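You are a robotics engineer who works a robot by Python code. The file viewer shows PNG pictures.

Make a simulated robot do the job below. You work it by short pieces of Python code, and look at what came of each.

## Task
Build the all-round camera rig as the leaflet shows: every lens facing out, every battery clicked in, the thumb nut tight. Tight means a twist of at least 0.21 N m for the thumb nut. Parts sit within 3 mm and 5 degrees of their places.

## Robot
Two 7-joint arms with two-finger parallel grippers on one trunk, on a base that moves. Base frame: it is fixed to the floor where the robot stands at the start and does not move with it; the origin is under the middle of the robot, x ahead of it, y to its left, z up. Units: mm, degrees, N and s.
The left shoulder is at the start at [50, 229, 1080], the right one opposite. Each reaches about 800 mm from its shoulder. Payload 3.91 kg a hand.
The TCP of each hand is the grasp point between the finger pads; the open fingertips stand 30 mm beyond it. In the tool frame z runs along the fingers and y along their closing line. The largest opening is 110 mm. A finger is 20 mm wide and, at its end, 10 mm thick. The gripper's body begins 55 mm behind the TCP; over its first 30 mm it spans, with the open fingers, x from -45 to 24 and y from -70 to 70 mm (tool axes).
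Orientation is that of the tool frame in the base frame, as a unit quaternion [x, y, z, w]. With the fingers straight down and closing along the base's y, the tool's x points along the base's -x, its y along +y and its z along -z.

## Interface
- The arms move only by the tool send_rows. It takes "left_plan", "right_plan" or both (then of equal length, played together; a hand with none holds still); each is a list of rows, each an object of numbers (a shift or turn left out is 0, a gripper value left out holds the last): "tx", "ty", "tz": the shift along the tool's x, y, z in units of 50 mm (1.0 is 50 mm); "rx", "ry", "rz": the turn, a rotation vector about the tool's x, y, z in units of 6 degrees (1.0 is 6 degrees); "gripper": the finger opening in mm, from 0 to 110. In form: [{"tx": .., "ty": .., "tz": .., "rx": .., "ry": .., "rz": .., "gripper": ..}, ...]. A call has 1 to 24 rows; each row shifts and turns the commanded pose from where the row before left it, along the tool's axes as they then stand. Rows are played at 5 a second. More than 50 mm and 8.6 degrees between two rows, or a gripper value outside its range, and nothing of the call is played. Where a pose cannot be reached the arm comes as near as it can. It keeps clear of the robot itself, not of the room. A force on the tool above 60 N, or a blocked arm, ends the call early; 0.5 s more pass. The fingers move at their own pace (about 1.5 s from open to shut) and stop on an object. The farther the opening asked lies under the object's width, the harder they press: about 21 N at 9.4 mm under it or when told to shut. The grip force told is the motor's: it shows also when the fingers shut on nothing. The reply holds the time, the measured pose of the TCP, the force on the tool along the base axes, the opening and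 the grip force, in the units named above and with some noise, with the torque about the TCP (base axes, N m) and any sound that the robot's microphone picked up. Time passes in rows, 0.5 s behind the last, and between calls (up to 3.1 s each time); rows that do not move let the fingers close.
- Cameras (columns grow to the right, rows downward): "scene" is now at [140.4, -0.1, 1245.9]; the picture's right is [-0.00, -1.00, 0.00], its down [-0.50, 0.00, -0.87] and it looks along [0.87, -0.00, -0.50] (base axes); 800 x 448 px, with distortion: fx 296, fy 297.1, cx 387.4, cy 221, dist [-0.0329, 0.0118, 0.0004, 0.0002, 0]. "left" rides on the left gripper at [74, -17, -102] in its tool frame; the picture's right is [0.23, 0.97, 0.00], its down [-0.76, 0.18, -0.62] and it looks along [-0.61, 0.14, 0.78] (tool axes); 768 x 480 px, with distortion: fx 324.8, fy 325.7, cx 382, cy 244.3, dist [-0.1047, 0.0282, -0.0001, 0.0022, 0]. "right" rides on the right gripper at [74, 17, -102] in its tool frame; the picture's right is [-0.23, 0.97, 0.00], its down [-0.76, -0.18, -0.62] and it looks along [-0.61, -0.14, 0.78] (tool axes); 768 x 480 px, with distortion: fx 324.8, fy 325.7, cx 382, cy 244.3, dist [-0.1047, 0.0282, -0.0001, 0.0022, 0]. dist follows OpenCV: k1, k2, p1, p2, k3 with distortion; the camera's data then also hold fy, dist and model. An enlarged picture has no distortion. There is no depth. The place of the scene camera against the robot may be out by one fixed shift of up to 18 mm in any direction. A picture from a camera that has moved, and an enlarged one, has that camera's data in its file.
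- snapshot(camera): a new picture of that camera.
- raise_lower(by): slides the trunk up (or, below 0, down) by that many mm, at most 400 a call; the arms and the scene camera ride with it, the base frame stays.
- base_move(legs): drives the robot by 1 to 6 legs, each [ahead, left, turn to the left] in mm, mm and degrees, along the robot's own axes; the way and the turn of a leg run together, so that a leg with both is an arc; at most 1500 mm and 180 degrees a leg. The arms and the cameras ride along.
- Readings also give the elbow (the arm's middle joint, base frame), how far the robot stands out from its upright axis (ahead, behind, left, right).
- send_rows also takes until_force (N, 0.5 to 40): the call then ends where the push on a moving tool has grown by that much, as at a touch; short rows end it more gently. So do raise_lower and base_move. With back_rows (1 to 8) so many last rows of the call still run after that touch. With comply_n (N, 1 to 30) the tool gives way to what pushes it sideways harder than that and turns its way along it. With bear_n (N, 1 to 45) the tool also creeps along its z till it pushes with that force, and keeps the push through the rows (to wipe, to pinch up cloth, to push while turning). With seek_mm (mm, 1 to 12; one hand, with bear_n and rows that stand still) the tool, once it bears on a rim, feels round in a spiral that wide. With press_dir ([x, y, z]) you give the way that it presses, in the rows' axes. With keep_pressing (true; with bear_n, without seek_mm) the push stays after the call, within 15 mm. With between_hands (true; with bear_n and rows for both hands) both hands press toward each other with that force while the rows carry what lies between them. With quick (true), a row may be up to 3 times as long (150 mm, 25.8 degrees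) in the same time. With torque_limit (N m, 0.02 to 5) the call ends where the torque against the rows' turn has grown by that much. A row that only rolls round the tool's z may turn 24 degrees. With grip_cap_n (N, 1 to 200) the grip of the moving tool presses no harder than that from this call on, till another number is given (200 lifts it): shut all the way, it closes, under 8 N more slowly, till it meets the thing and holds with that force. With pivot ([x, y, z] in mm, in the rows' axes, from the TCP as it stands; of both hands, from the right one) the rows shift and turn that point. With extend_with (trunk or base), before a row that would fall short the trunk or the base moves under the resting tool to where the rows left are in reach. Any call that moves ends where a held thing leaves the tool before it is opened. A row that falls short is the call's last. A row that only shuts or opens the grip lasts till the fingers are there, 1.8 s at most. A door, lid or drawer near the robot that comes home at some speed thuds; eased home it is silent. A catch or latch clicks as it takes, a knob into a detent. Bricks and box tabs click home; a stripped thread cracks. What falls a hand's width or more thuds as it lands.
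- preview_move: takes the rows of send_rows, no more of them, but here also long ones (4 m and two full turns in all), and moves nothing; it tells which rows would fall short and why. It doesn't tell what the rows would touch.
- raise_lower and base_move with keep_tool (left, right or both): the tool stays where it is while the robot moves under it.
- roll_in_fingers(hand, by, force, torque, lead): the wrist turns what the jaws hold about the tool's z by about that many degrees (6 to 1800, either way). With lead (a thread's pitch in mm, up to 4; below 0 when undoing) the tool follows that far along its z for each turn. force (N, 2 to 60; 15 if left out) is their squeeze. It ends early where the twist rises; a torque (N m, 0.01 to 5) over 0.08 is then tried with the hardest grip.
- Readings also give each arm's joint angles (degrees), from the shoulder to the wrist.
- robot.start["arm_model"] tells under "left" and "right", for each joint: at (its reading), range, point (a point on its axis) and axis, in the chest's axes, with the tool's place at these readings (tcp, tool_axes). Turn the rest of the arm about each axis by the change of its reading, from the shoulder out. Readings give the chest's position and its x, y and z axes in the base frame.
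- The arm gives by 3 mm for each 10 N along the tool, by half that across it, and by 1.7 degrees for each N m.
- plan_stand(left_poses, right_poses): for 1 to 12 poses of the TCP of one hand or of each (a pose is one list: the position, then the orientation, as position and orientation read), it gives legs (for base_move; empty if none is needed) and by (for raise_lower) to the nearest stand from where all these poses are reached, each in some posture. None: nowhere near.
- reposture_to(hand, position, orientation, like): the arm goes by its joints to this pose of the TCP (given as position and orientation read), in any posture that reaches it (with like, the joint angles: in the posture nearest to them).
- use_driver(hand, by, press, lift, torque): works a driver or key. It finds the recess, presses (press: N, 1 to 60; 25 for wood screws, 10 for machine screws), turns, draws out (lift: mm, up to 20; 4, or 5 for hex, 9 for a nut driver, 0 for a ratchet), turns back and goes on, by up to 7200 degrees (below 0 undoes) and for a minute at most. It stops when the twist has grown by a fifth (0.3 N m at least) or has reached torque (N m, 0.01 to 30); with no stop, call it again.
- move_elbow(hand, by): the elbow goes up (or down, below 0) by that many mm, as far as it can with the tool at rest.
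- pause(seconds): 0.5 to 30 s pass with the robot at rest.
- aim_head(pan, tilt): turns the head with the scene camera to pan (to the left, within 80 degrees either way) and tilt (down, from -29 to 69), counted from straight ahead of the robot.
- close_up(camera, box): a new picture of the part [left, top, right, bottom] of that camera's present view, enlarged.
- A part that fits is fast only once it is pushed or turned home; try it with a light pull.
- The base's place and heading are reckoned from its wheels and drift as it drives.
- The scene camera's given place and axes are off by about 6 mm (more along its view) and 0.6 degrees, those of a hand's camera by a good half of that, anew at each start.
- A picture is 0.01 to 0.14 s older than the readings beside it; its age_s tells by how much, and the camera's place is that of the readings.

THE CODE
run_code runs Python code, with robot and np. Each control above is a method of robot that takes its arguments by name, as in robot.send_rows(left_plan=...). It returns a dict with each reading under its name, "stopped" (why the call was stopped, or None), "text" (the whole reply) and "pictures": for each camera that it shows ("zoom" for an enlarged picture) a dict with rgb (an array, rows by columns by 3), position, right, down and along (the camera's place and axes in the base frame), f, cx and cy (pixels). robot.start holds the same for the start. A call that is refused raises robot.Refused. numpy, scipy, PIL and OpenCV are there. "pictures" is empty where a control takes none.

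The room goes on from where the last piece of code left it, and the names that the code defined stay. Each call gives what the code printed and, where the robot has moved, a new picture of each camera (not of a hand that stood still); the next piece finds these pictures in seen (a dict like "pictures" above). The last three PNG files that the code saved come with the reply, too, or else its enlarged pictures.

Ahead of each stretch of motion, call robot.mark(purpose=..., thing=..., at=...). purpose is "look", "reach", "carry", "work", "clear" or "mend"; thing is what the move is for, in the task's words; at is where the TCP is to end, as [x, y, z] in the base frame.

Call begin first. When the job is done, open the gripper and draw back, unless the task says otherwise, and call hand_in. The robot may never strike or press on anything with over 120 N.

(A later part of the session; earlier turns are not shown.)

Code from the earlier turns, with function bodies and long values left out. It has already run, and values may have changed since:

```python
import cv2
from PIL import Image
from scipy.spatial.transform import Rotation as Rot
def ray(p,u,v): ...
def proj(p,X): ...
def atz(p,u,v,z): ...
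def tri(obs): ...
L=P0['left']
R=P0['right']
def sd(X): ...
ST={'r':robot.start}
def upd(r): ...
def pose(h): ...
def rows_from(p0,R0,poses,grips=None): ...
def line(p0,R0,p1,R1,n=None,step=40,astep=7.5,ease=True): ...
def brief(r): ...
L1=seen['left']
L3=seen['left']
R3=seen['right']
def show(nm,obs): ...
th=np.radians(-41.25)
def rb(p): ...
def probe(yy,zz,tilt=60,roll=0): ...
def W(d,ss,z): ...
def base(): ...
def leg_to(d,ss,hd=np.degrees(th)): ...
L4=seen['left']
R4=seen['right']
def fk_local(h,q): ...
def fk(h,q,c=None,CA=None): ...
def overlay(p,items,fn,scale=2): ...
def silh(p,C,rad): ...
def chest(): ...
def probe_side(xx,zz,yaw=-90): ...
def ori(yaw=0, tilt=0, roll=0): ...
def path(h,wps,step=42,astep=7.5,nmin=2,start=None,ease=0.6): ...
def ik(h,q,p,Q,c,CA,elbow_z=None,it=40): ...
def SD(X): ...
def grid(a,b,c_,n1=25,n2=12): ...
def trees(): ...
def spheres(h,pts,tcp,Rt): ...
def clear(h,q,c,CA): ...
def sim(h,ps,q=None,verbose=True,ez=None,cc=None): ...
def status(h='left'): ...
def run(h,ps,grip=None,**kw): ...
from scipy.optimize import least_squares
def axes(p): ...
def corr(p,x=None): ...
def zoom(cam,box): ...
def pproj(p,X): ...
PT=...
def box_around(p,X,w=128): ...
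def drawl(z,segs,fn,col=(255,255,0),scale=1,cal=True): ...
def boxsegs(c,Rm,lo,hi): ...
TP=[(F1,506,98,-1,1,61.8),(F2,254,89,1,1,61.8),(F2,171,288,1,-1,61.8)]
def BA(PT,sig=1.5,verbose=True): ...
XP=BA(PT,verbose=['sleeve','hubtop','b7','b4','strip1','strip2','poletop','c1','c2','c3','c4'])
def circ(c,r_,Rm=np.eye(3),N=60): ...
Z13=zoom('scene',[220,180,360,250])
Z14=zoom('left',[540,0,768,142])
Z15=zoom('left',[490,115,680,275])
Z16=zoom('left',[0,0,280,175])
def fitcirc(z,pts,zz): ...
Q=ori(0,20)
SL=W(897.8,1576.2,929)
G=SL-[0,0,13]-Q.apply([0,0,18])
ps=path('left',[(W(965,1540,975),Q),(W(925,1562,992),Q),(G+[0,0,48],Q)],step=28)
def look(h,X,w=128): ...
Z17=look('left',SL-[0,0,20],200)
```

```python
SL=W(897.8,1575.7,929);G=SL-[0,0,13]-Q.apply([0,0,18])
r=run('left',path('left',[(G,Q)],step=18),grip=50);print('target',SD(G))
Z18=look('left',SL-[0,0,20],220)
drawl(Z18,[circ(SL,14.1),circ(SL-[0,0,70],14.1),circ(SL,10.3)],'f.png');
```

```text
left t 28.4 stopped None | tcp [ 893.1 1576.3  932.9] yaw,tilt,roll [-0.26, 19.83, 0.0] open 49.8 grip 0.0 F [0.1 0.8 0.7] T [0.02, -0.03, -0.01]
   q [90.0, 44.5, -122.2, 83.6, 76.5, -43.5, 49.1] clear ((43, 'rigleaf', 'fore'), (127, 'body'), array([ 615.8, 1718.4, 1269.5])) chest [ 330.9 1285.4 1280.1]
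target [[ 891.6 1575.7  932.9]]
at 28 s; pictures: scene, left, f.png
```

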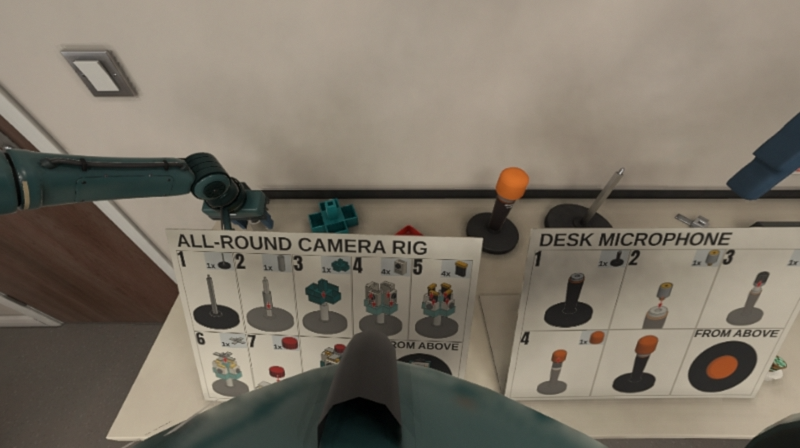

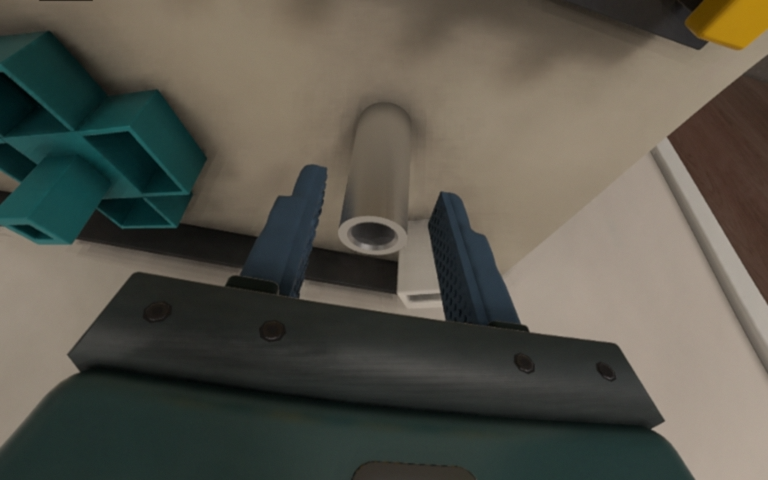

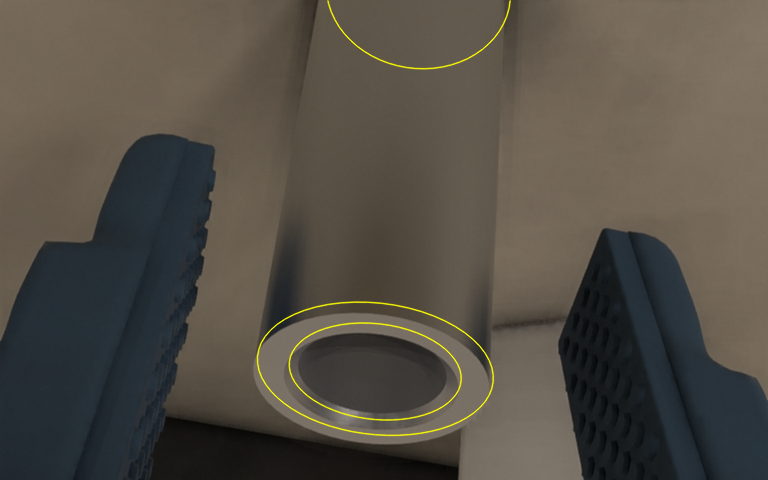

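```python
def grip(h,w,nrows=1,**kw):
    r=upd(robot.send_rows(**{h+'_plan':[{'gripper':w}]*nrows},**kw));status(h);return r
r=grip('left',0)
Z19=look('left',SL-[0,0,32],240)
robot.mark(purpose='carry',thing='sleeve',at=W(911,796,1140).tolist())
ps=path('left',[(W(890,1572,1000),Q),(W(885,1510,1120),Q),(W(880,1395,1185),Q)],step=42);sim('left',ps,verbose=False)
if 22<r['left_opening']<30:
    r=run('left',ps)
    Z20=look('left',pose('left')[0]+Q.apply([0,0,18])-[0,0,20],240)
```

```text
left t 29.1 stopped None | tcp [ 893.2 1576.   933. ] yaw,tilt,roll [-0.26, 19.83, 0.0] open 27.1 grip 20.7 F [0.1 0.8 0. ] T [0.0, 0.02, -0.03]
   q [90.0, 44.5, -122.2, 83.6, 76.4, -43.5, 49.2] clear ((43, 'rigleaf', 'fore'), (127, 'body'), array([ 615.8, 1718.4, 1269.4])) chest [ 330.9 1285.4 1280. ]
left t 31.4 stopped None | tcp [ 880.8 1392.9 1182.8] yaw,tilt,roll [0.25, 19.89, 0.06] open 27.0 grip 21.1 F [ 0.4 -0.5 -0.4] T [-0.01, 0.01, 0.0]
   q [114.7, 27.0, -109.6, 90.5, 94.3, -72.7, 62.6] clear ((126, 'rigleaf', 'cam'), (140, 'body'), array([ 644. , 1637.2, 1393.4])) chest [ 331.  1285.6 1280.5]
at 31 s; pictures: scene, left, 150_zoom.png, 153_zoom.png
```

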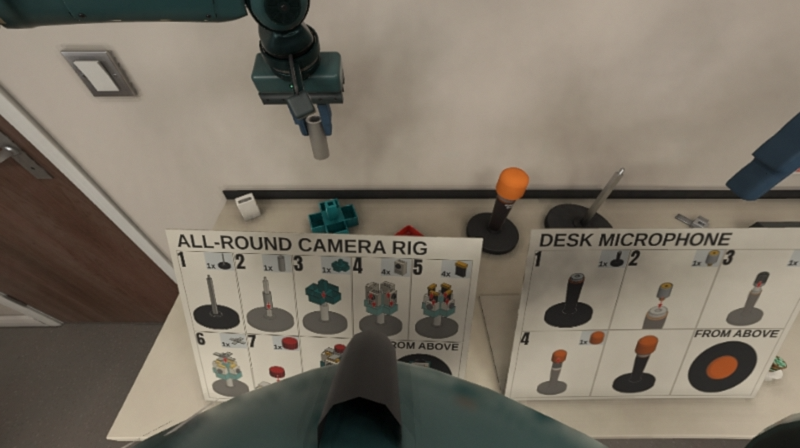

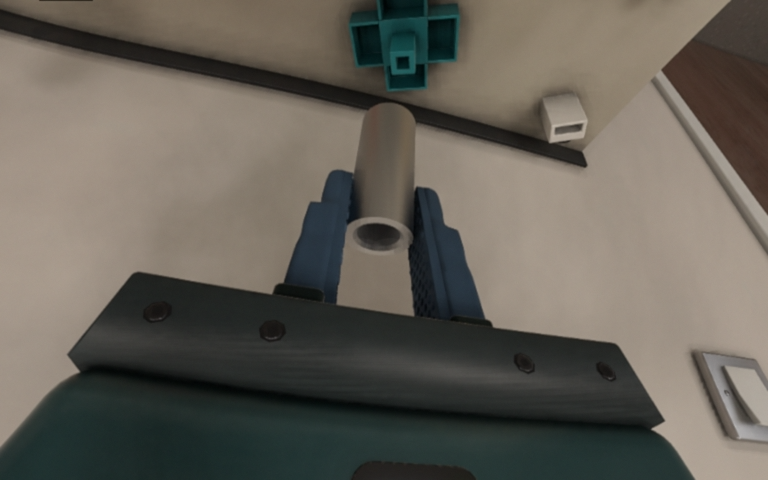

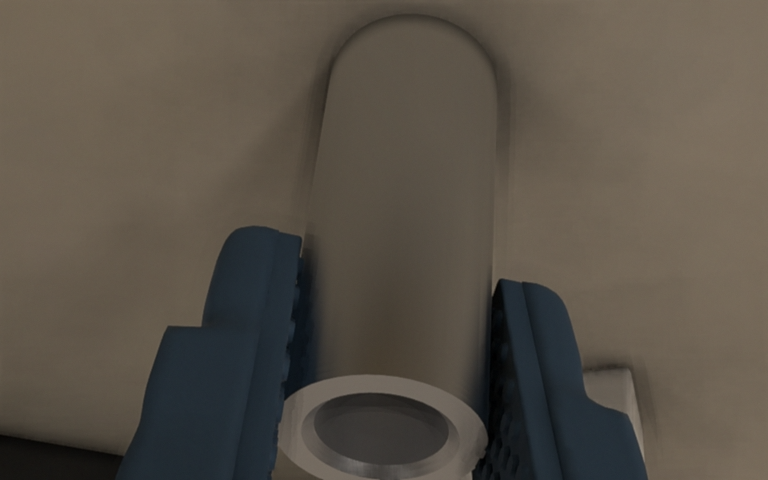

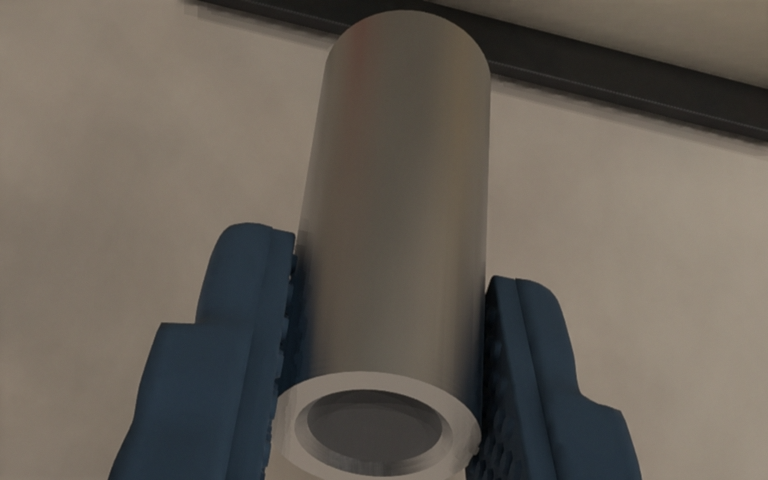

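```python
Z21=zoom('left',[330,0,480,95]);Z22=zoom('left',[490,90,618,170])
lg=leg_to(322,690);print(lg)
r=upd(robot.base_move(legs=[lg]));status('left');print(sd(base()[0]),base()[1])
```

```text
[-6.1073046530595265, -595.7216599995389, 0.14999999999999858]
left t 36.9 stopped None | tcp [ 867.2  806.1 1182.7] yaw,tilt,roll [0.85, 19.9, -0.04] open 27.0 grip 21.0 F [ 0.3 -0.  -0.4] T [0.02, 0.02, 0.0]
   q [114.7, 27.0, -109.7, 90.6, 94.2, -72.6, 62.6] clear ((121, 'micleaf', 'cam'), (153, 'body'), array([ 628.1, 1047.7, 1393.5])) chest [ 318.8  692.8 1280.4]
[321.1 694.9   0. ] -40.9
at 37 s; pictures: scene, right, left, 155_zoom.png, 156_zoom.png
```

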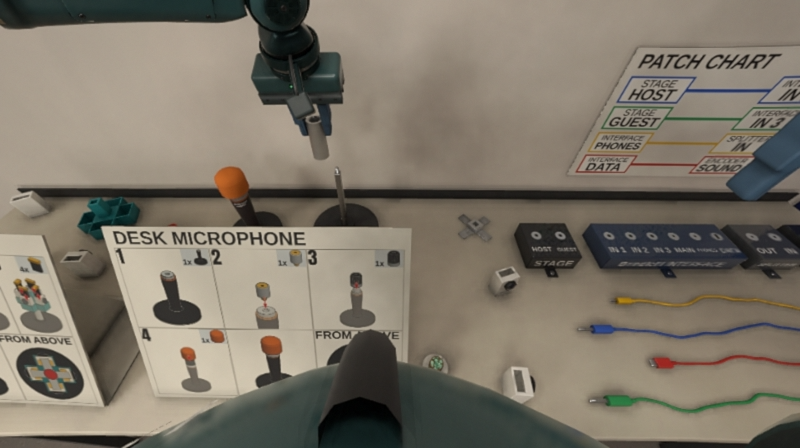

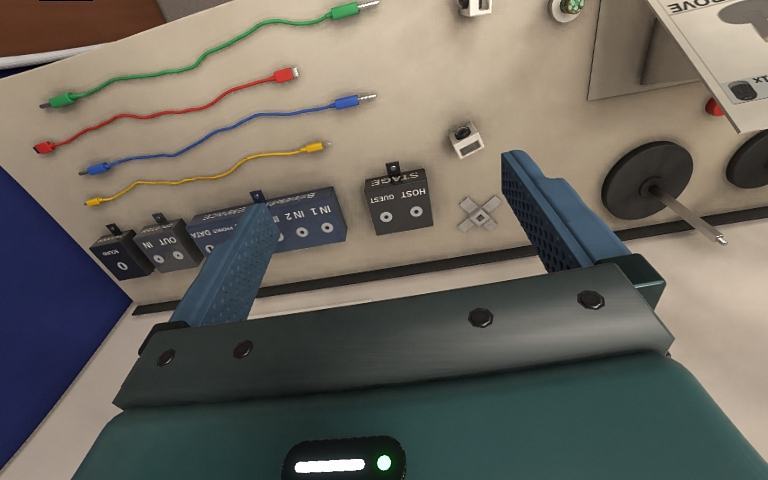

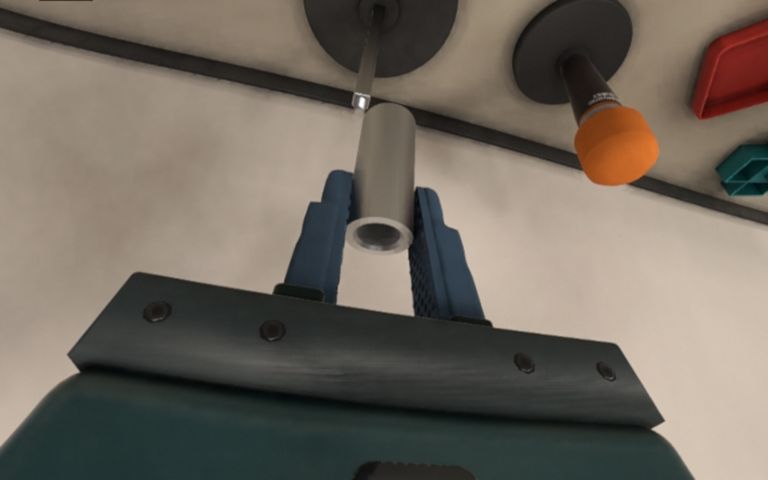

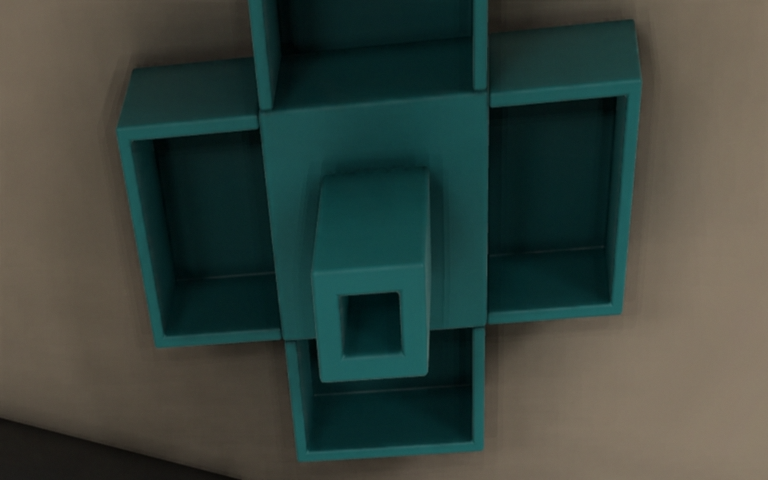

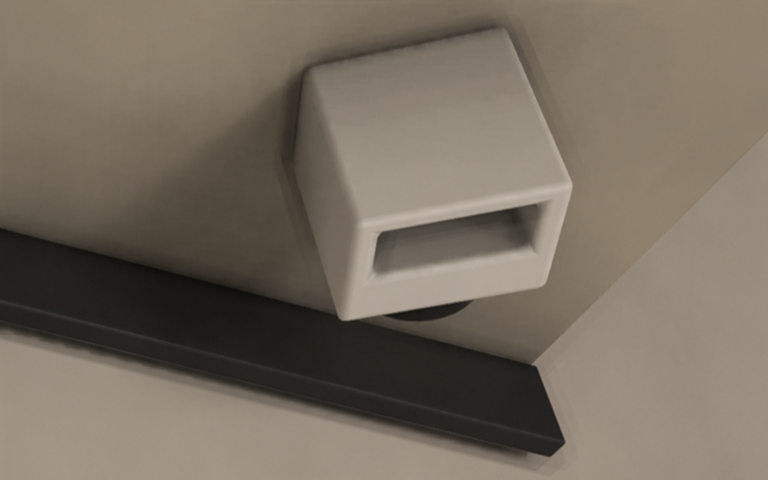

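```python
S8=dict(seen['scene'],cam='scene');L8=dict(seen['left'],cam='left');R8=dict(seen['right'],cam='right')
A1=zoom('left',[310,70,438,150]);A2=zoom('right',[640,190,768,270]);A3=zoom('scene',[270,105,404,180])
```

```text
at 37 s; pictures: 159_zoom.png, 160_zoom.png, 161_zoom.png
```

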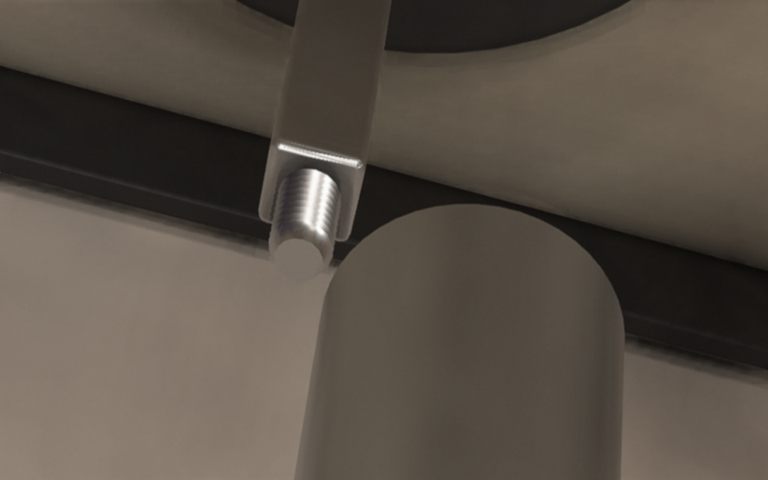

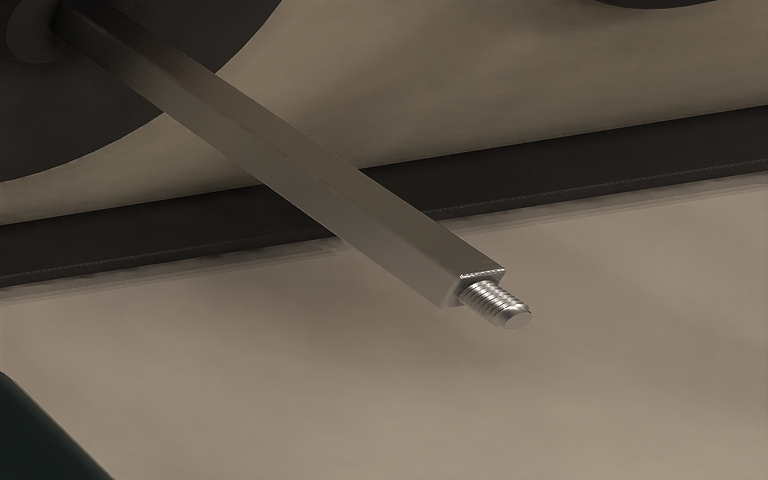

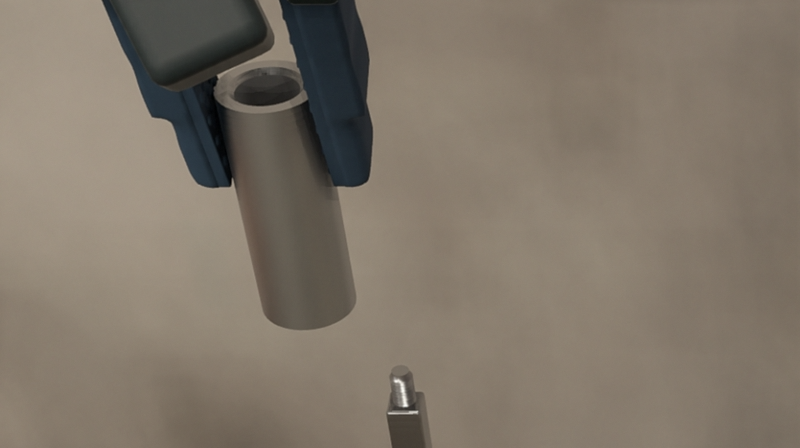

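```python
A4=zoom('left',[290,0,470,112]);A5=zoom('right',[580,80,768,230]);A6=zoom('scene',[280,160,414,235])
```

```text
at 37 s; pictures: 162_zoom.png, 163_zoom.png, 164_zoom.png
```

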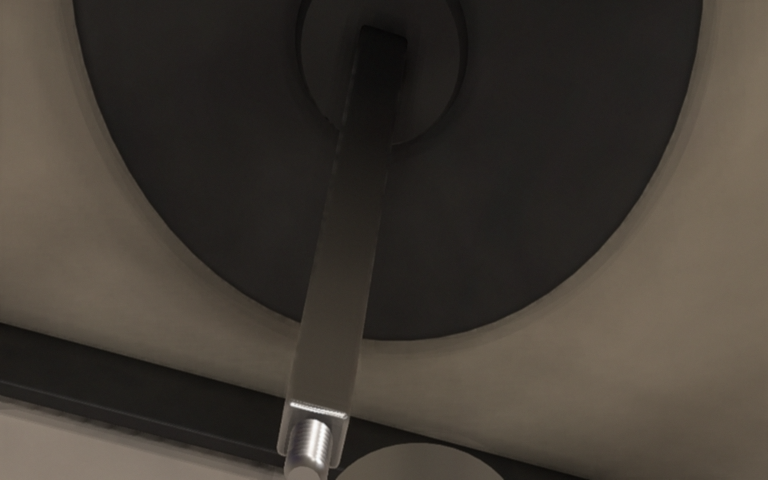

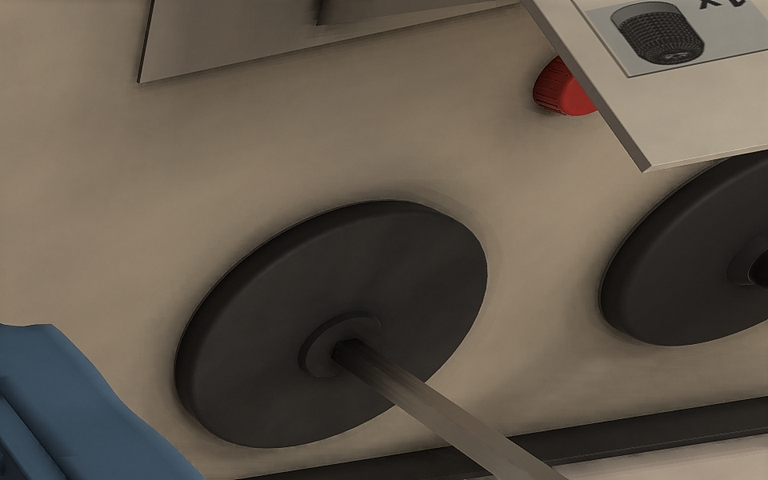

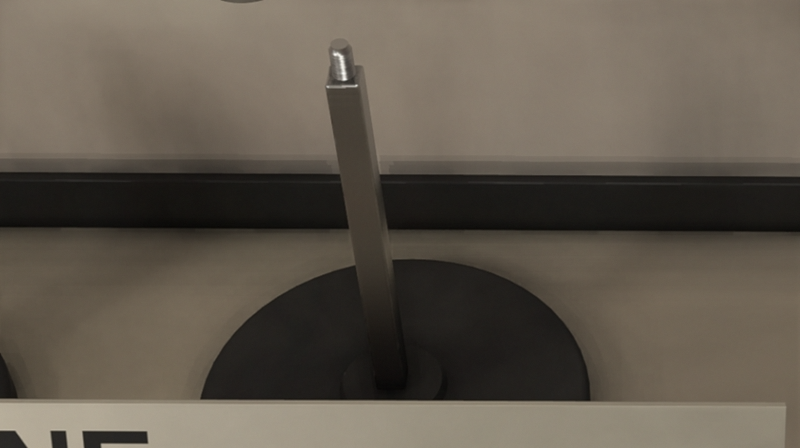

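```python
for k,o in {'c1':[(Z21,428,376),(Z16,95,291)],'c2':[(Z21,320,382)],'c3':[(Z21,313,272)],'c4':[(Z21,425,264)],'p1':[(Z21,622,314),(Z16,651,175)],'p2':[(Z21,641,81)],'p3':[(Z21,155,348)],'p4':[(Z21,118,129)],'p5':[(Z21,298,462),(Z16,355,380)],'b2':[(Z21,634,20),(Z16,712,76)][:1],'b4':[(Z21,134,69)],'strip1':[(Z22,536,366)],'strip2':[(Z22,550,456)]}.items(): PT[k]+=o
PT['tip']=[(A1,298,259),(A2,517,321),(A3,401,371)]
PT['n1']=[(A1,275,143),(A2,459,276),(A3,420,412)];PT['n2']=[(A1,366,163),(A2,505,270),(A3,388,414)]
PT['f1']=[(A4,362,26),(A5,334,343),(A6,404,389)];PT['f2']=[(A4,407,38),(A5,356,339),(A6,376,390)]
PT['micTR']=[(A5,645,171),(A6,785,405)]
TP+=[(Z18,215,147,-1,1,49.8),(Z18,604,228,1,1,49.8),(Z18,559,344,1,-1,49.8)]
XP=BA(PT,verbose=['tip','n1','n2','f1','f2','micTR','c1','c2','c3','c4','p1','p2','p3','p4','p5','b2','b4','strip1','strip2'])
print('nut',SD(atz(corr(A5),556,88,868)))
print('strip',SD(atz(corr(A6),100,227,859)),SD(atz(corr(A6),700,231,859)),SD(atz(corr(A2),600,132,859)))
print('edge',SD(atz(corr(R8),50,66,859)),SD(atz(corr(R8),220,5,859)),SD(atz(corr(S8),20,437,859)),SD(atz(corr(S8),740,439,859)))
```

```text
left [2.21, -1.6, 2.44, -0.21, -0.13, 0.2] +- [0.27, 0.49, 1.56, 0.09, 0.08, 0.12]
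right [-1.02, 0.31, -2.91, -0.11, -0.02, -0.25] +- [2.27, 1.78, 2.62, 0.16, 0.19, 0.15]
scene [0.69, -0.58, -12.07, -0.05, 0.7, 0.3] +- [2.44, 1.75, 2.56, 0.16, 0.21, 0.15]
c1 [ 952.  1424.2  930.7] [0.7 1.1 0.9 0.2 1.2 0.4]
c2 [ 959.4 1401.9  930.8] [1.  1.  0.6 0.4 0.8]
c3 [ 937.2 1394.7  930.4] [0.7 0.7 0.6 0.3]
c4 [ 929.9 1416.5  930.5] [2.4 0.9 0.6 1.3]
p1 [ 949.2 1471.1  888.5] [0.9 0.8 0.9 1.2 0.6 0.9]
p2 [ 903.7 1455.6  887.5] [0.5 0.7 0.4 0.6]
p3 [ 986.3 1363.2  887.8] [1.1 0.4 0.2 0.9]
p4 [ 939.4 1348.1  889.3] [0.4 1.3 0.9 0.9]
p5 [1006.7 1404.6  887.9] [0.8 0.3 1.  0.7 0.2 0.2]
b2 [ 903.  1455.5  859.5] [0.4 0.3 0.3]
b4 [ 939.9 1347.6  858.8] [0.3 0.2 0.1]
strip1 [1037.9 1717.2  858.5] [0.2 0.4 0.4 0.7]
strip2 [1043.9 1718.2  886.6] [0.6 0.5 0.5]
tip [ 908.   790.3 1056.7] [0.1 0.2 0.1]
n1 [ 902.6  785.  1043.3] [0.2 0.9 0.4]
n2 [ 902.7  796.3 1042.7] [0.4 0.8 0.8]
f1 [903.3 784.4 886.8] [0.3 0.6 0.7]
f2 [902.7 795.8 887.1] [0.2 0.8 0.6]
micTR [ 692.4  658.6 1122.8] [0.1 0.1]
finger [-0.02, 0.27, 0.05] [1.3 1.3 1.  2.6 3.4 3.2]
nut [[781.4 867.2 868. ]]
strip [[1026.5  939.   859. ]] [[1024.2  661.5  859. ]] [[1029.6 1026.2  859. ]]
edge [[ 485.4 -171.8  859. ]] [[485.6 137.2 859. ]] [[ 491.1 1263.3  859. ]] [[484.3 137.5 859. ]]
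at 37 s; pictures: none, as the robot has not moved
```

```python
from scipy.ndimage import map_coordinates,gaussian_filter
def prep(z):
    if 'g' not in z:
        im=z['rgb'].astype(float);z['g']=np.stack([gaussian_filter(np.log(im[...,k]+12),1.0) for k in range(3)],-1)
    return z['g']
def hidden(o,P,solids):
    hid=np.zeros(len(P),bool)
    for c,Rm,lo,hi in solids:
        a=(o-c)@Rm;b=(P-c)@Rm;dv=b-a;dv[np.abs(dv)<1e-9]=1e-9
        t1=(np.array(lo)-a)/dv;t2=(np.array(hi)-a)/dv
        tn=np.minimum(t1,t2).max(1);tf=np.maximum(t1,t2).min(1)
        hid|=(tn<tf)&(tn<1)&(tf>0)
    return hid
def hand_solids(h):
    p,Q=pose(h);Rm=Q.as_matrix();op=ST['r'][h+'_opening']/2
    return [(p,Rm,(-11,op-1,-60),(11,op+11.5,31)),(p,Rm,(-11,-op-11.5,-60),(11,-op+1,31)),(p,Rm,(-12,op,-60),(12,op+18,4)),(p,Rm,(-12,-op-18,-60),(12,-op,4)),(p,Rm,(-24,-62,-110),(24,62,-53))]
def samp(a,b,ds=1.5,trim=1.5):
    a=np.array(a,float);b=np.array(b,float);L_=np.linalg.norm(b-a);t=(b-a)/L_;k=max(2,int((L_-2*trim)/ds))
    u=np.linspace(trim,L_-trim,k)[:,None];return np.c_[a+t*u,np.tile(t,(k,1))]
def scirc(c,r_,a0=0,a1=360,N=48):
    t=np.radians(np.linspace(a0,a1,N,endpoint=False));return np.c_[np.array(c)+r_*np.stack([np.cos(t),np.sin(t),0*t],1),np.stack([-np.sin(t),np.cos(t),0*t],1)]
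def efit(model,x0,pri,zs,rng=(14,8,4,3),fn='f.png',thr=0.012,verbose=True,wts=None):
    # model(x,o,z)-> (samples Nx6 in world, solids); visibility frozen per round
    x=np.array(x0,float);x0=x.copy();pri=np.array(pri,float);cs=[corr(z) for z in zs]
    for R_ in rng:
        data=[]
        for j,(z,p) in enumerate(zip(zs,cs)):
            E,sol=model(x,p['position'],z);g=prep(z);H,Wd=g.shape[:2]
            uv=pproj(p,E[:,:3]);tv=pproj(p,E[:,:3]+.1*E[:,3:])-uv;tl=np.linalg.norm(tv,axis=1);tv/=tl[:,None]+1e-12;nv=np.c_[-tv[:,1],tv[:,0]]
            ok=~hidden(p['position'],E[:,:3],sol+z.get('occ',[]))&(uv[:,0]>R_+3)&(uv[:,0]<Wd-R_-3)&(uv[:,1]>R_+3)&(uv[:,1]<H-R_-3)&np.isfinite(uv).all(1)&(((E[:,:3]-p['position'])@p['along'])>10)
            idx=np.where(ok)[0];ks=np.arange(-R_-1,R_+1.01,.5)
            if len(idx)==0: data.append((idx,np.zeros((0,2)),np.zeros((0,2)),np.zeros(0)));continue
            pr_=0
            for off in(-3,-1.5,0,1.5,3):
                q=uv[idx,None]+nv[idx,None]*ks[None,:,None]+tv[idx,None]*off
                pr_=pr_+np.stack([map_coordinates(g[...,k],[q[...,1],q[...,0]],order=1,mode='nearest') for k in range(3)],-1)/5
            gr=np.linalg.norm(pr_[:,2:]-pr_[:,:-2],axis=2)/np.sqrt(3);kk=ks[1:-1]
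            pk=np.zeros_like(gr,bool);pk[:,1:-1]=(gr[:,1:-1]>=gr[:,:-2])&(gr[:,1:-1]>gr[:,2:])
            sc=np.where(pk,np.sqrt(gr)*np.exp(-.5*(kk/(.8*R_))**2),0);b=sc.argmax(1);ii=np.arange(len(b));st=gr[ii,b]*pk[ii,b]
            b=np.clip(b,1,len(kk)-2);den=gr[ii,b-1]-2*gr[ii,b]+gr[ii,b+1];sub=np.clip(.5*(gr[ii,b-1]-gr[ii,b+1])/np.minimum(den,-1e-9),-1,1)*.5
            good=st>thr;tg=uv[idx]+nv[idx]*(kk[b]+sub)[:,None]
            data.append((idx[good],tg[good],nv[idx][good],np.minimum(st[good]/.04,1)**.5*(wts[j] if wts else 1)))
        def res(x_):
            out=[]
            for (idx,tg,nv,w),p,z in zip(data,cs,zs):
                E,_=model(x_,p['position'],z)
                if len(idx): out.append(((pproj(p,E[idx,:3])-tg)*nv).sum(1)*w/1.5)
            out=np.concatenate(out);fs=max(R_/6,.6)
            out=np.sign(out)*fs*np.sqrt(np.log1p((out/fs)**2))
            return np.r_[out*.6,(x_-x0)/pri]
        o=least_squares(res,x,x_scale=np.minimum(pri,1));x=o.x
    sg=np.sqrt(np.diag(np.linalg.inv(o.jac.T@o.jac)));ims=[];info=[]
    for (idx,tg,nv,w),p,z in zip(data,cs,zs):
        im=np.ascontiguousarray(z['rgb']).copy();im=(255*(im/255)**.75).astype(np.uint8);E,sol=model(x,p['position'],z);uv=pproj(p,E[:,:3]);vis=~hidden(p['position'],E[:,:3],sol+z.get('occ',[]))
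        for i in np.where(vis)[0]:
            if np.abs(uv[i]).max()<2000: cv2.circle(im,tuple(int(a) for a in np.round(uv[i]*16)),16,(255,255,0) if i in idx else (255,0,0),-1,cv2.LINE_AA,4)
        e=((uv[idx]-tg)*nv).sum(1) if len(idx) else np.zeros(1);info.append((len(idx),round(float(np.median(np.abs(e))),2)))
        ims.append(cv2.copyMakeBorder(im,0,480-im.shape[0],0,800-im.shape[1],0))
    if fn:
        if len(ims)>2:
            if len(ims)%2: ims.append(ims[0]*0)
            Image.fromarray(np.vstack([np.hstack(ims[i:i+2]) for i in range(0,len(ims),2)])).save(fn)
        else: Image.fromarray(np.hstack(ims)).save(fn)
    if verbose: print('fit',np.round(x,2).tolist(),'+-',np.round(sg,2).tolist(),info)
    return x
FR=Rot.from_euler('z',th)  # counter frame -> base
def T6(x):  # (d,s,z,yaw,pitch,roll) in the counter frame
    return W(*x[:3]),(FR*Rot.from_euler('ZYX',x[3:6],degrees=True)).as_matrix()
def X6(c,Rm): return np.r_[SD(c)[0],(FR.inv()*Rot.from_matrix(Rm)).as_euler('ZYX',degrees=True)]
def tow(E,c,Rm): return np.c_[c+E[:,:3]@Rm.T,E[:,3:]@Rm.T]
def cyl_edges(ol,r_,z0,z1,top=True,bot=True):
    a=np.degrees(np.arctan2(ol[1],ol[0]));b=np.degrees(np.arccos(min(1,r_/np.hypot(ol[0],ol[1]))));E=[]
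    for sg in(1,-1):
        q=r_*np.array([np.cos(np.radians(a+sg*b)),np.sin(np.radians(a+sg*b))]);E.append(np.c_[np.tile(q,(20,1)),np.linspace(z0+1,z1-1,20),np.tile([0,0,1],(20,1))])
    if bot: E.append(scirc([0,0,z0],r_,a-b,a+b,24))
    if top: E.append(scirc([0,0,z1],r_))
    return np.vstack(E)
def m_sleeve(x,o,z):
    c,Rm=T6([x[0],x[1],x[2],0,x[3],x[4]]);ol=(o-c)@Rm
    return tow(np.vstack([cyl_edges(ol,x[5],0,70),scirc([0,0,70],x[6])]),c,Rm),[]
def occ(z,h='left'): z['occ']=hand_solids(h);return z
p,Q=pose('left');B0=p+Q.apply([0,0,18])-[0,0,57]
B1=occ(zoom('left',[255,98,510,258]));occ(A3);occ(A1)
x=efit(m_sleeve,np.r_[SD(B0)[0],0,0,14,10.3],[3,3,3,2,2,.3,.5],[B1,A3],wts=[1,.15]);print(SD(B0))
```

```text
fit [872.28, 806.77, 1109.59, -0.09, -0.16, 13.95, 10.31] +- [0.5, 0.12, 0.52, 0.28, 0.12, 0.13, 0.12] [(126, 0.13), (75, 1.78)]
[[ 873.3  806.2 1108.8]]
at 37 s; pictures: f.png
```

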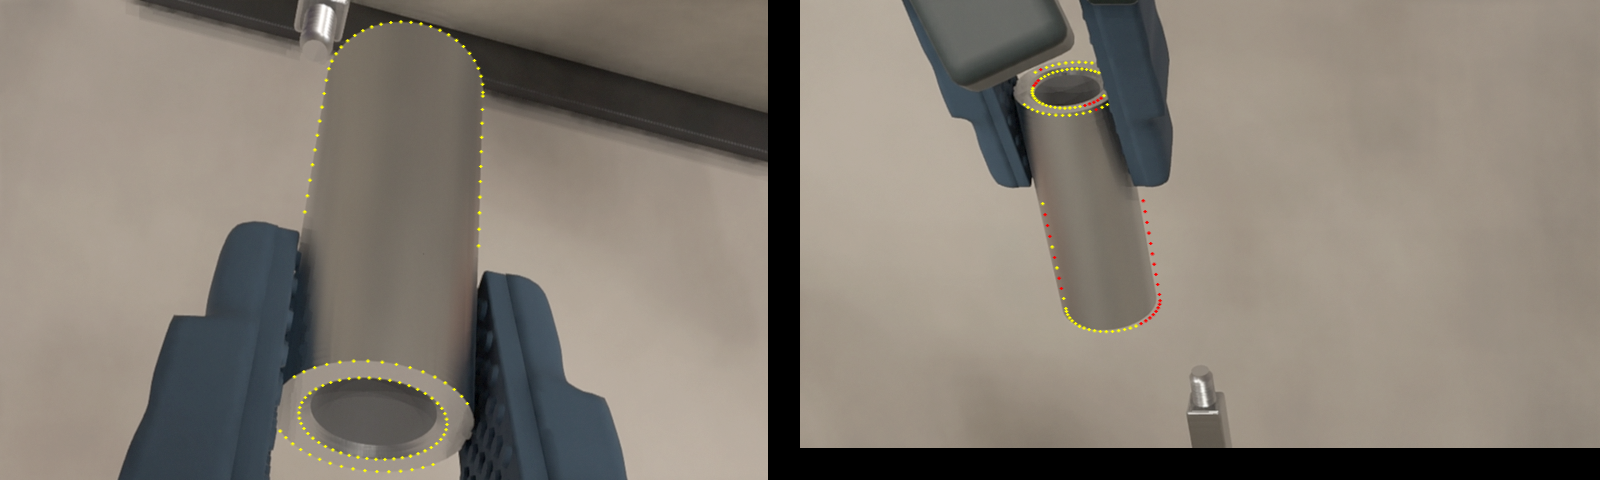

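```python
HELD={}
def set_held(h,c,Rm):
    p,Q=pose(h);HELD[h]=(Q.inv().apply(c-p),Q.inv()*Rot.from_matrix(Rm))
def tcp_for(h,c,Rm):
    t,Rr=HELD[h];Q=Rot.from_matrix(Rm)*Rr.inv();return (c-Q.apply(t),Q)
def held_now(h):
    p,Q=pose(h);t,Rr=HELD[h];return X6(p+Q.apply(t),(Q*Rr).as_matrix())
set_held('left',*T6([x[0],x[1],x[2],0,x[3],x[4]]))
OFF=np.array([-10,-10,0.])
tg=tcp_for('left',*T6([908,790.3,1079,0,0,0]))
r=run('left',path('left',[tg],step=18));print(np.round(held_now('left'),2).tolist())
def m_post(x,o,z):
    c,Rm=T6([x[0],x[1],x[2],x[3],0,0]);a=x[4]/2;ol=(o-c)@Rm;E=[]
    cs=[(a,a),(a,-a),(-a,-a),(-a,a)]
    ang=[np.arctan2(*(np.array([[ol[1],-ol[0]],[-ol[0],-ol[1]]])@(np.array(q)-ol[:2]))) for q in cs]
    for i in(int(np.argmin(ang)),int(np.argmax(ang))): E.append(samp((*cs[i],-x[6]),(*cs[i],0),3))
    for i in range(4): E.append(samp((*cs[i],0),(*cs[(i+1)%4],0),1,1.2))
    E.append(scirc([0,0,x[5]],2.8,N=20))
    return tow(np.vstack(E),c,Rm),[(c,Rm,(-a+.6,-a+.6,-150),(a-.6,a-.6,-.3)),(c,Rm,(-3.6,-3.6,0),(3.6,3.6,x[5]-.5))]
B2=occ(look('left',W(908,790,1070),128));B3=look('right',W(908,790,1075),128);B4=occ(look('scene',W(908,790,1085),134))
hs=held_now('left');c_,Rm=T6(hs)
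segs=[circ(c_,14,Rm),circ(W(908,790.3,1056.7),2.8)]+boxsegs(W(908.4,790.3,1043),FR.as_matrix(),(-5.8,-5.8,-100),(5.8,5.8,0))
Image.fromarray(np.vstack([np.hstack([drawl(B2,segs,None),drawl(B3,segs,None)]),np.hstack([B2['rgb'],B3['rgb']])])).save('f.png');drawl(B4,segs,'g.png');
```

```text
left t 37.9 stopped None | tcp [ 900.7  791.5 1152.2] yaw,tilt,roll [0.85, 19.9, -0.04] open 27.0 grip 21.3 F [-0.7  0.7 -1. ] T [0.02, 0.03, 0.01]
   q [109.2, 21.3, -109.9, 80.7, 92.6, -70.1, 59.5] clear ((117, 'micleaf', 'cam'), (108, 'body'), array([ 648.2, 1019.6, 1371.3])) chest [ 318.8  693.4 1280.4]
[905.83, 792.17, 1079.09, -0.0, -0.09, -0.16]
at 38 s; pictures: scene, left, f.png, g.png
```

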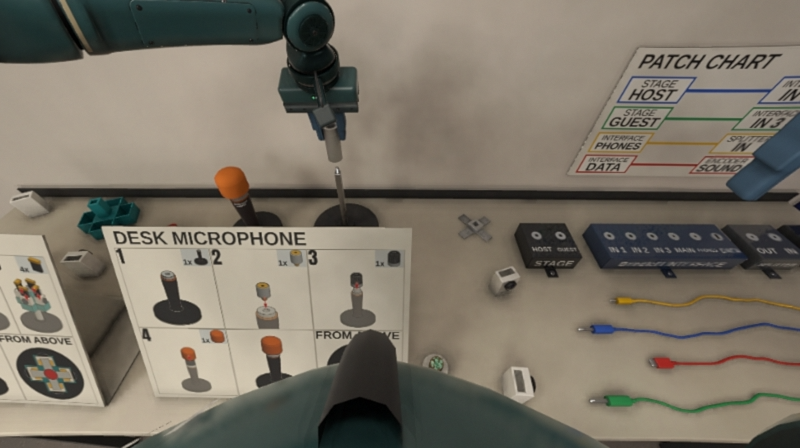

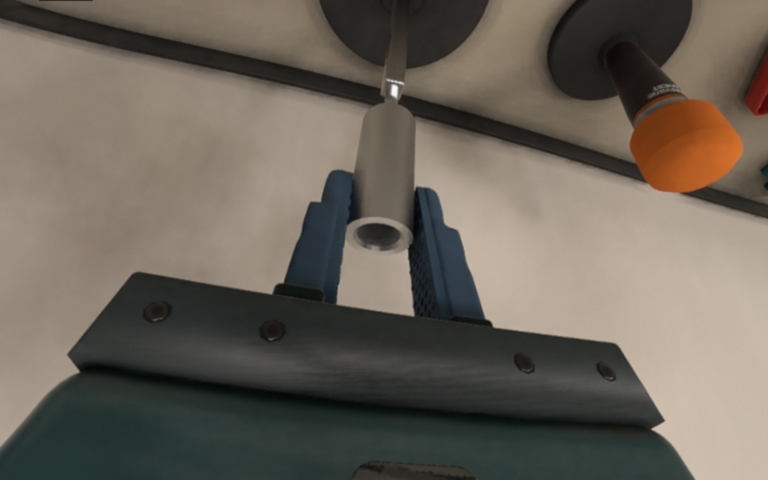

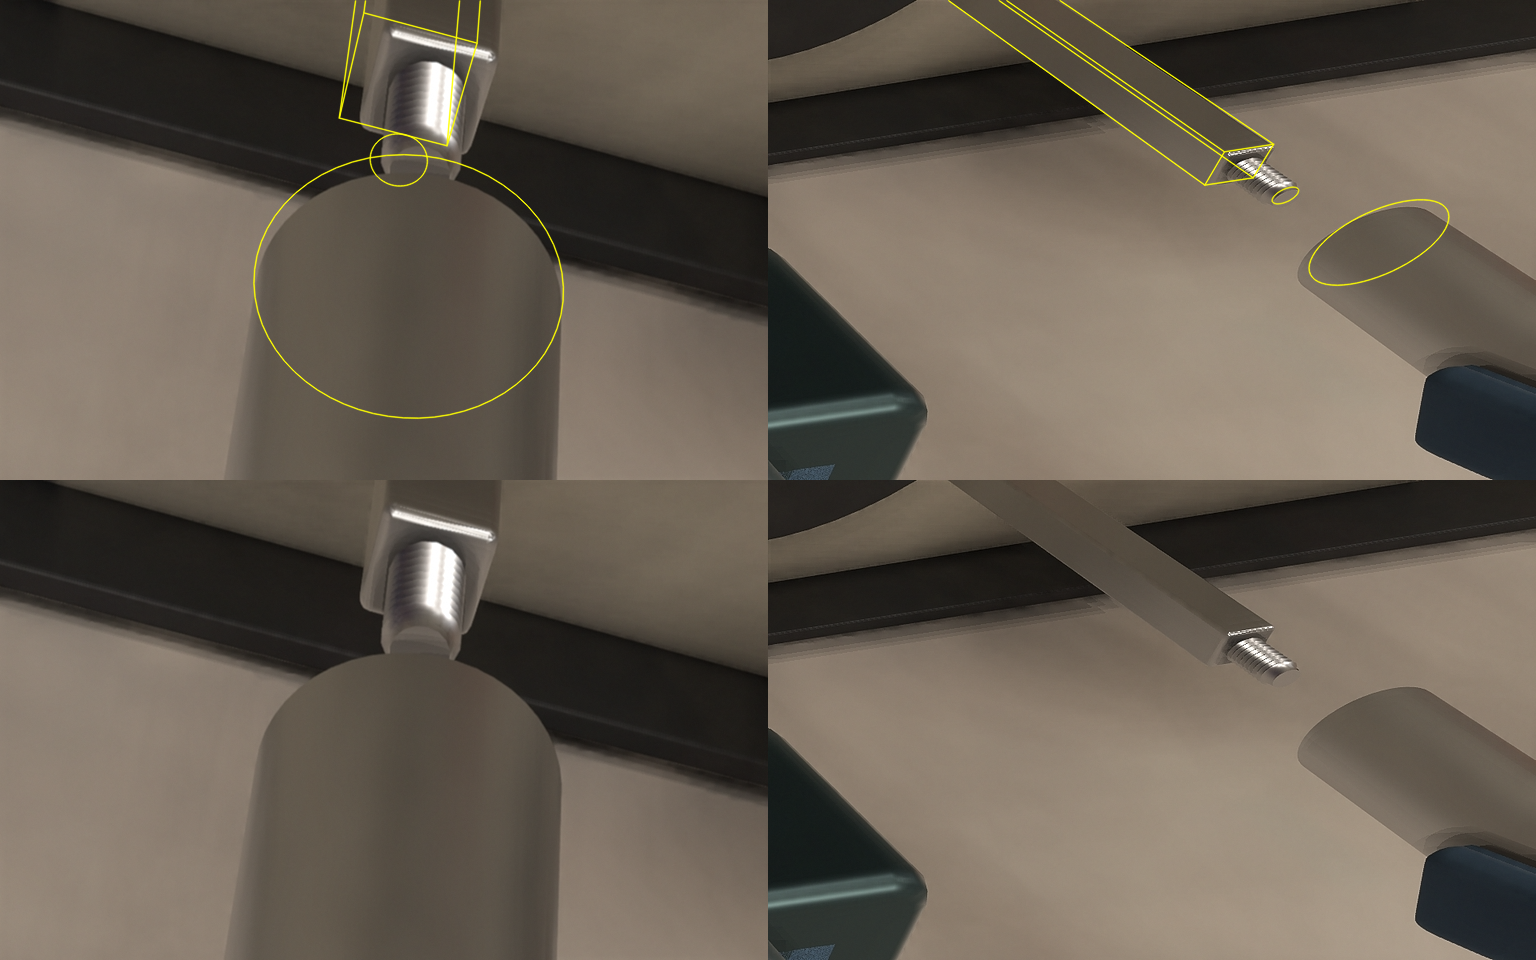

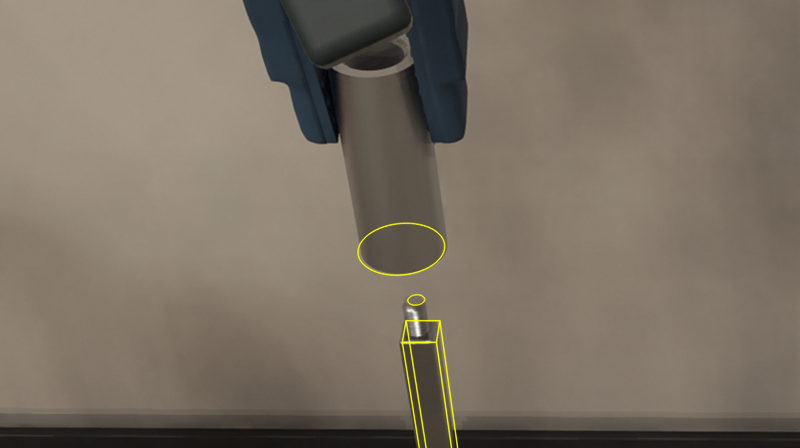

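```python
def rel(z):
    p,Q=z['tcp'];M=Q.inv().as_matrix()@axes(z);return np.round(Q.inv().apply(z['position']-p),2).tolist(),np.round(Rot.from_matrix(M).as_euler('ZYX',degrees=True),2).tolist()
for nm in 'Z10 Z11 Z14 Z17 Z18 Z19 Z20 Z21 A1 A4 B1 B2'.split(): z=globals()[nm];print(nm,rel(z),z['age_s'])
for i in range(5):
    a=robot.snapshot(camera='left');z=dict(a['pictures']['left'],tcp=pose('left'));print(rel(z),z['age_s'],z['position'].tolist(),z['along'].tolist())
print(a.keys())
```

```text
Z10 ([74.52, -18.96, -101.83], [76.82, 0.0, -38.6]) 0.016
Z11 ([74.52, -18.96, -101.83], [76.82, 0.0, -38.6]) 0.016
Z14 ([74.49, -15.9, -102.37], [76.95, 0.1, -38.55]) 0.04
Z17 ([74.55, -17.61, -101.21], [76.98, 0.04, -38.44]) 0.017
Z18 ([74.82, -17.16, -103.2], [76.87, -0.18, -38.45]) 0.017
Z19 ([74.82, -17.16, -103.2], [76.89, -0.15, -38.47]) 0.034
Z20 ([75.36, -18.13, -103.42], [76.93, -0.1, -38.56]) 0.019
Z21 ([75.36, -18.13, -103.42], [76.93, -0.1, -38.56]) 0.019
A1 ([74.46, -17.82, -102.14], [76.83, -0.01, -38.55]) 0.044
A4 ([74.46, -17.82, -102.14], [76.83, -0.01, -38.55]) 0.044
B1 ([74.46, -17.82, -102.14], [76.83, -0.01, -38.55]) 0.044
B2 ([73.34, -17.56, -101.63], [77.01, 0.04, -38.64]) 0.021
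([73.34, -17.56, -101.63], [77.01, 0.04, -38.64]) 0.021 [1108.9, 55.0, 1222.8] [0.7291, -0.4362, -0.5275]
([73.34, -17.56, -101.63], [77.01, 0.04, -38.64]) 0.021 [1108.9, 55.0, 1222.8] [0.7291, -0.4362, -0.5275]
([73.34, -17.56, -101.63], [77.01, 0.04, -38.64]) 0.021 [1108.9, 55.0, 1222.8] [0.7291, -0.4362, -0.5275]
([73.34, -17.56, -101.63], [77.01, 0.04, -38.64]) 0.021 [1108.9, 55.0, 1222.8] [0.7291, -0.4362, -0.5275]
([73.34, -17.56, -101.63], [77.01, 0.04, -38.64]) 0.021 [1108.9, 55.0, 1222.8] [0.7291, -0.4362, -0.5275]
dict_keys(['stopped', 'text', 'taken', 'pictures'])
at 38 s; pictures: none, as the robot has not moved
```

```python
for h,pp in(('left',L),('right',R)):
    z=dict(pp,tcp=(np.array(robot.start[h+'_position']),Rot.from_quat(robot.start[h+'_orientation'])));print(h,rel(z))
for i in range(1):
    z=dict(robot.snapshot(camera='right')['pictures']['right'],tcp=pose('right'));print(rel(z))
for z,pq in((L1,([299.9,348.9,1084.4],[0,1,-.001,0])),(L3,([1255.2,823.5,1284.7],[.343,.939,0,-.001])),(L4,([1550.4,811.2,1284.9],[.355,.935,.001,0])),(R3,([796.1,294.1,1294.3],[.342,.94,0,0])),(R4,([1077.8,294.1,1292.9],[.354,.935,0,.001]))):
    print(z['cam'],rel(dict(z,tcp=(np.array(pq[0]),Rot.from_quat(pq[1])))))
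r=robot.preview_move(left_plan=[{'tx':0}]);print(r.keys())
```

```text
left ([74.0, -17.2, -99.8], [76.81, 0.05, -38.49])
right ([74.3, 17.4, -100.75], [103.19, -0.07, -38.48])
([74.01, 17.7, -101.1], [103.2, 0.02, -38.53])
left ([75.2, -16.4, -101.87], [76.91, 0.01, -38.55])
left ([74.43, -16.88, -101.25], [76.82, -0.13, -38.52])
left ([74.75, -16.6, -101.98], [76.75, -0.04, -38.58])
right ([74.76, 18.48, -101.9], [103.19, -0.09, -38.51])
right ([75.18, 18.6, -101.93], [103.18, -0.02, -38.4])
dict_keys(['stopped', 'text', 'every row is in reach', 'pictures'])
at 38 s; pictures: scene
```

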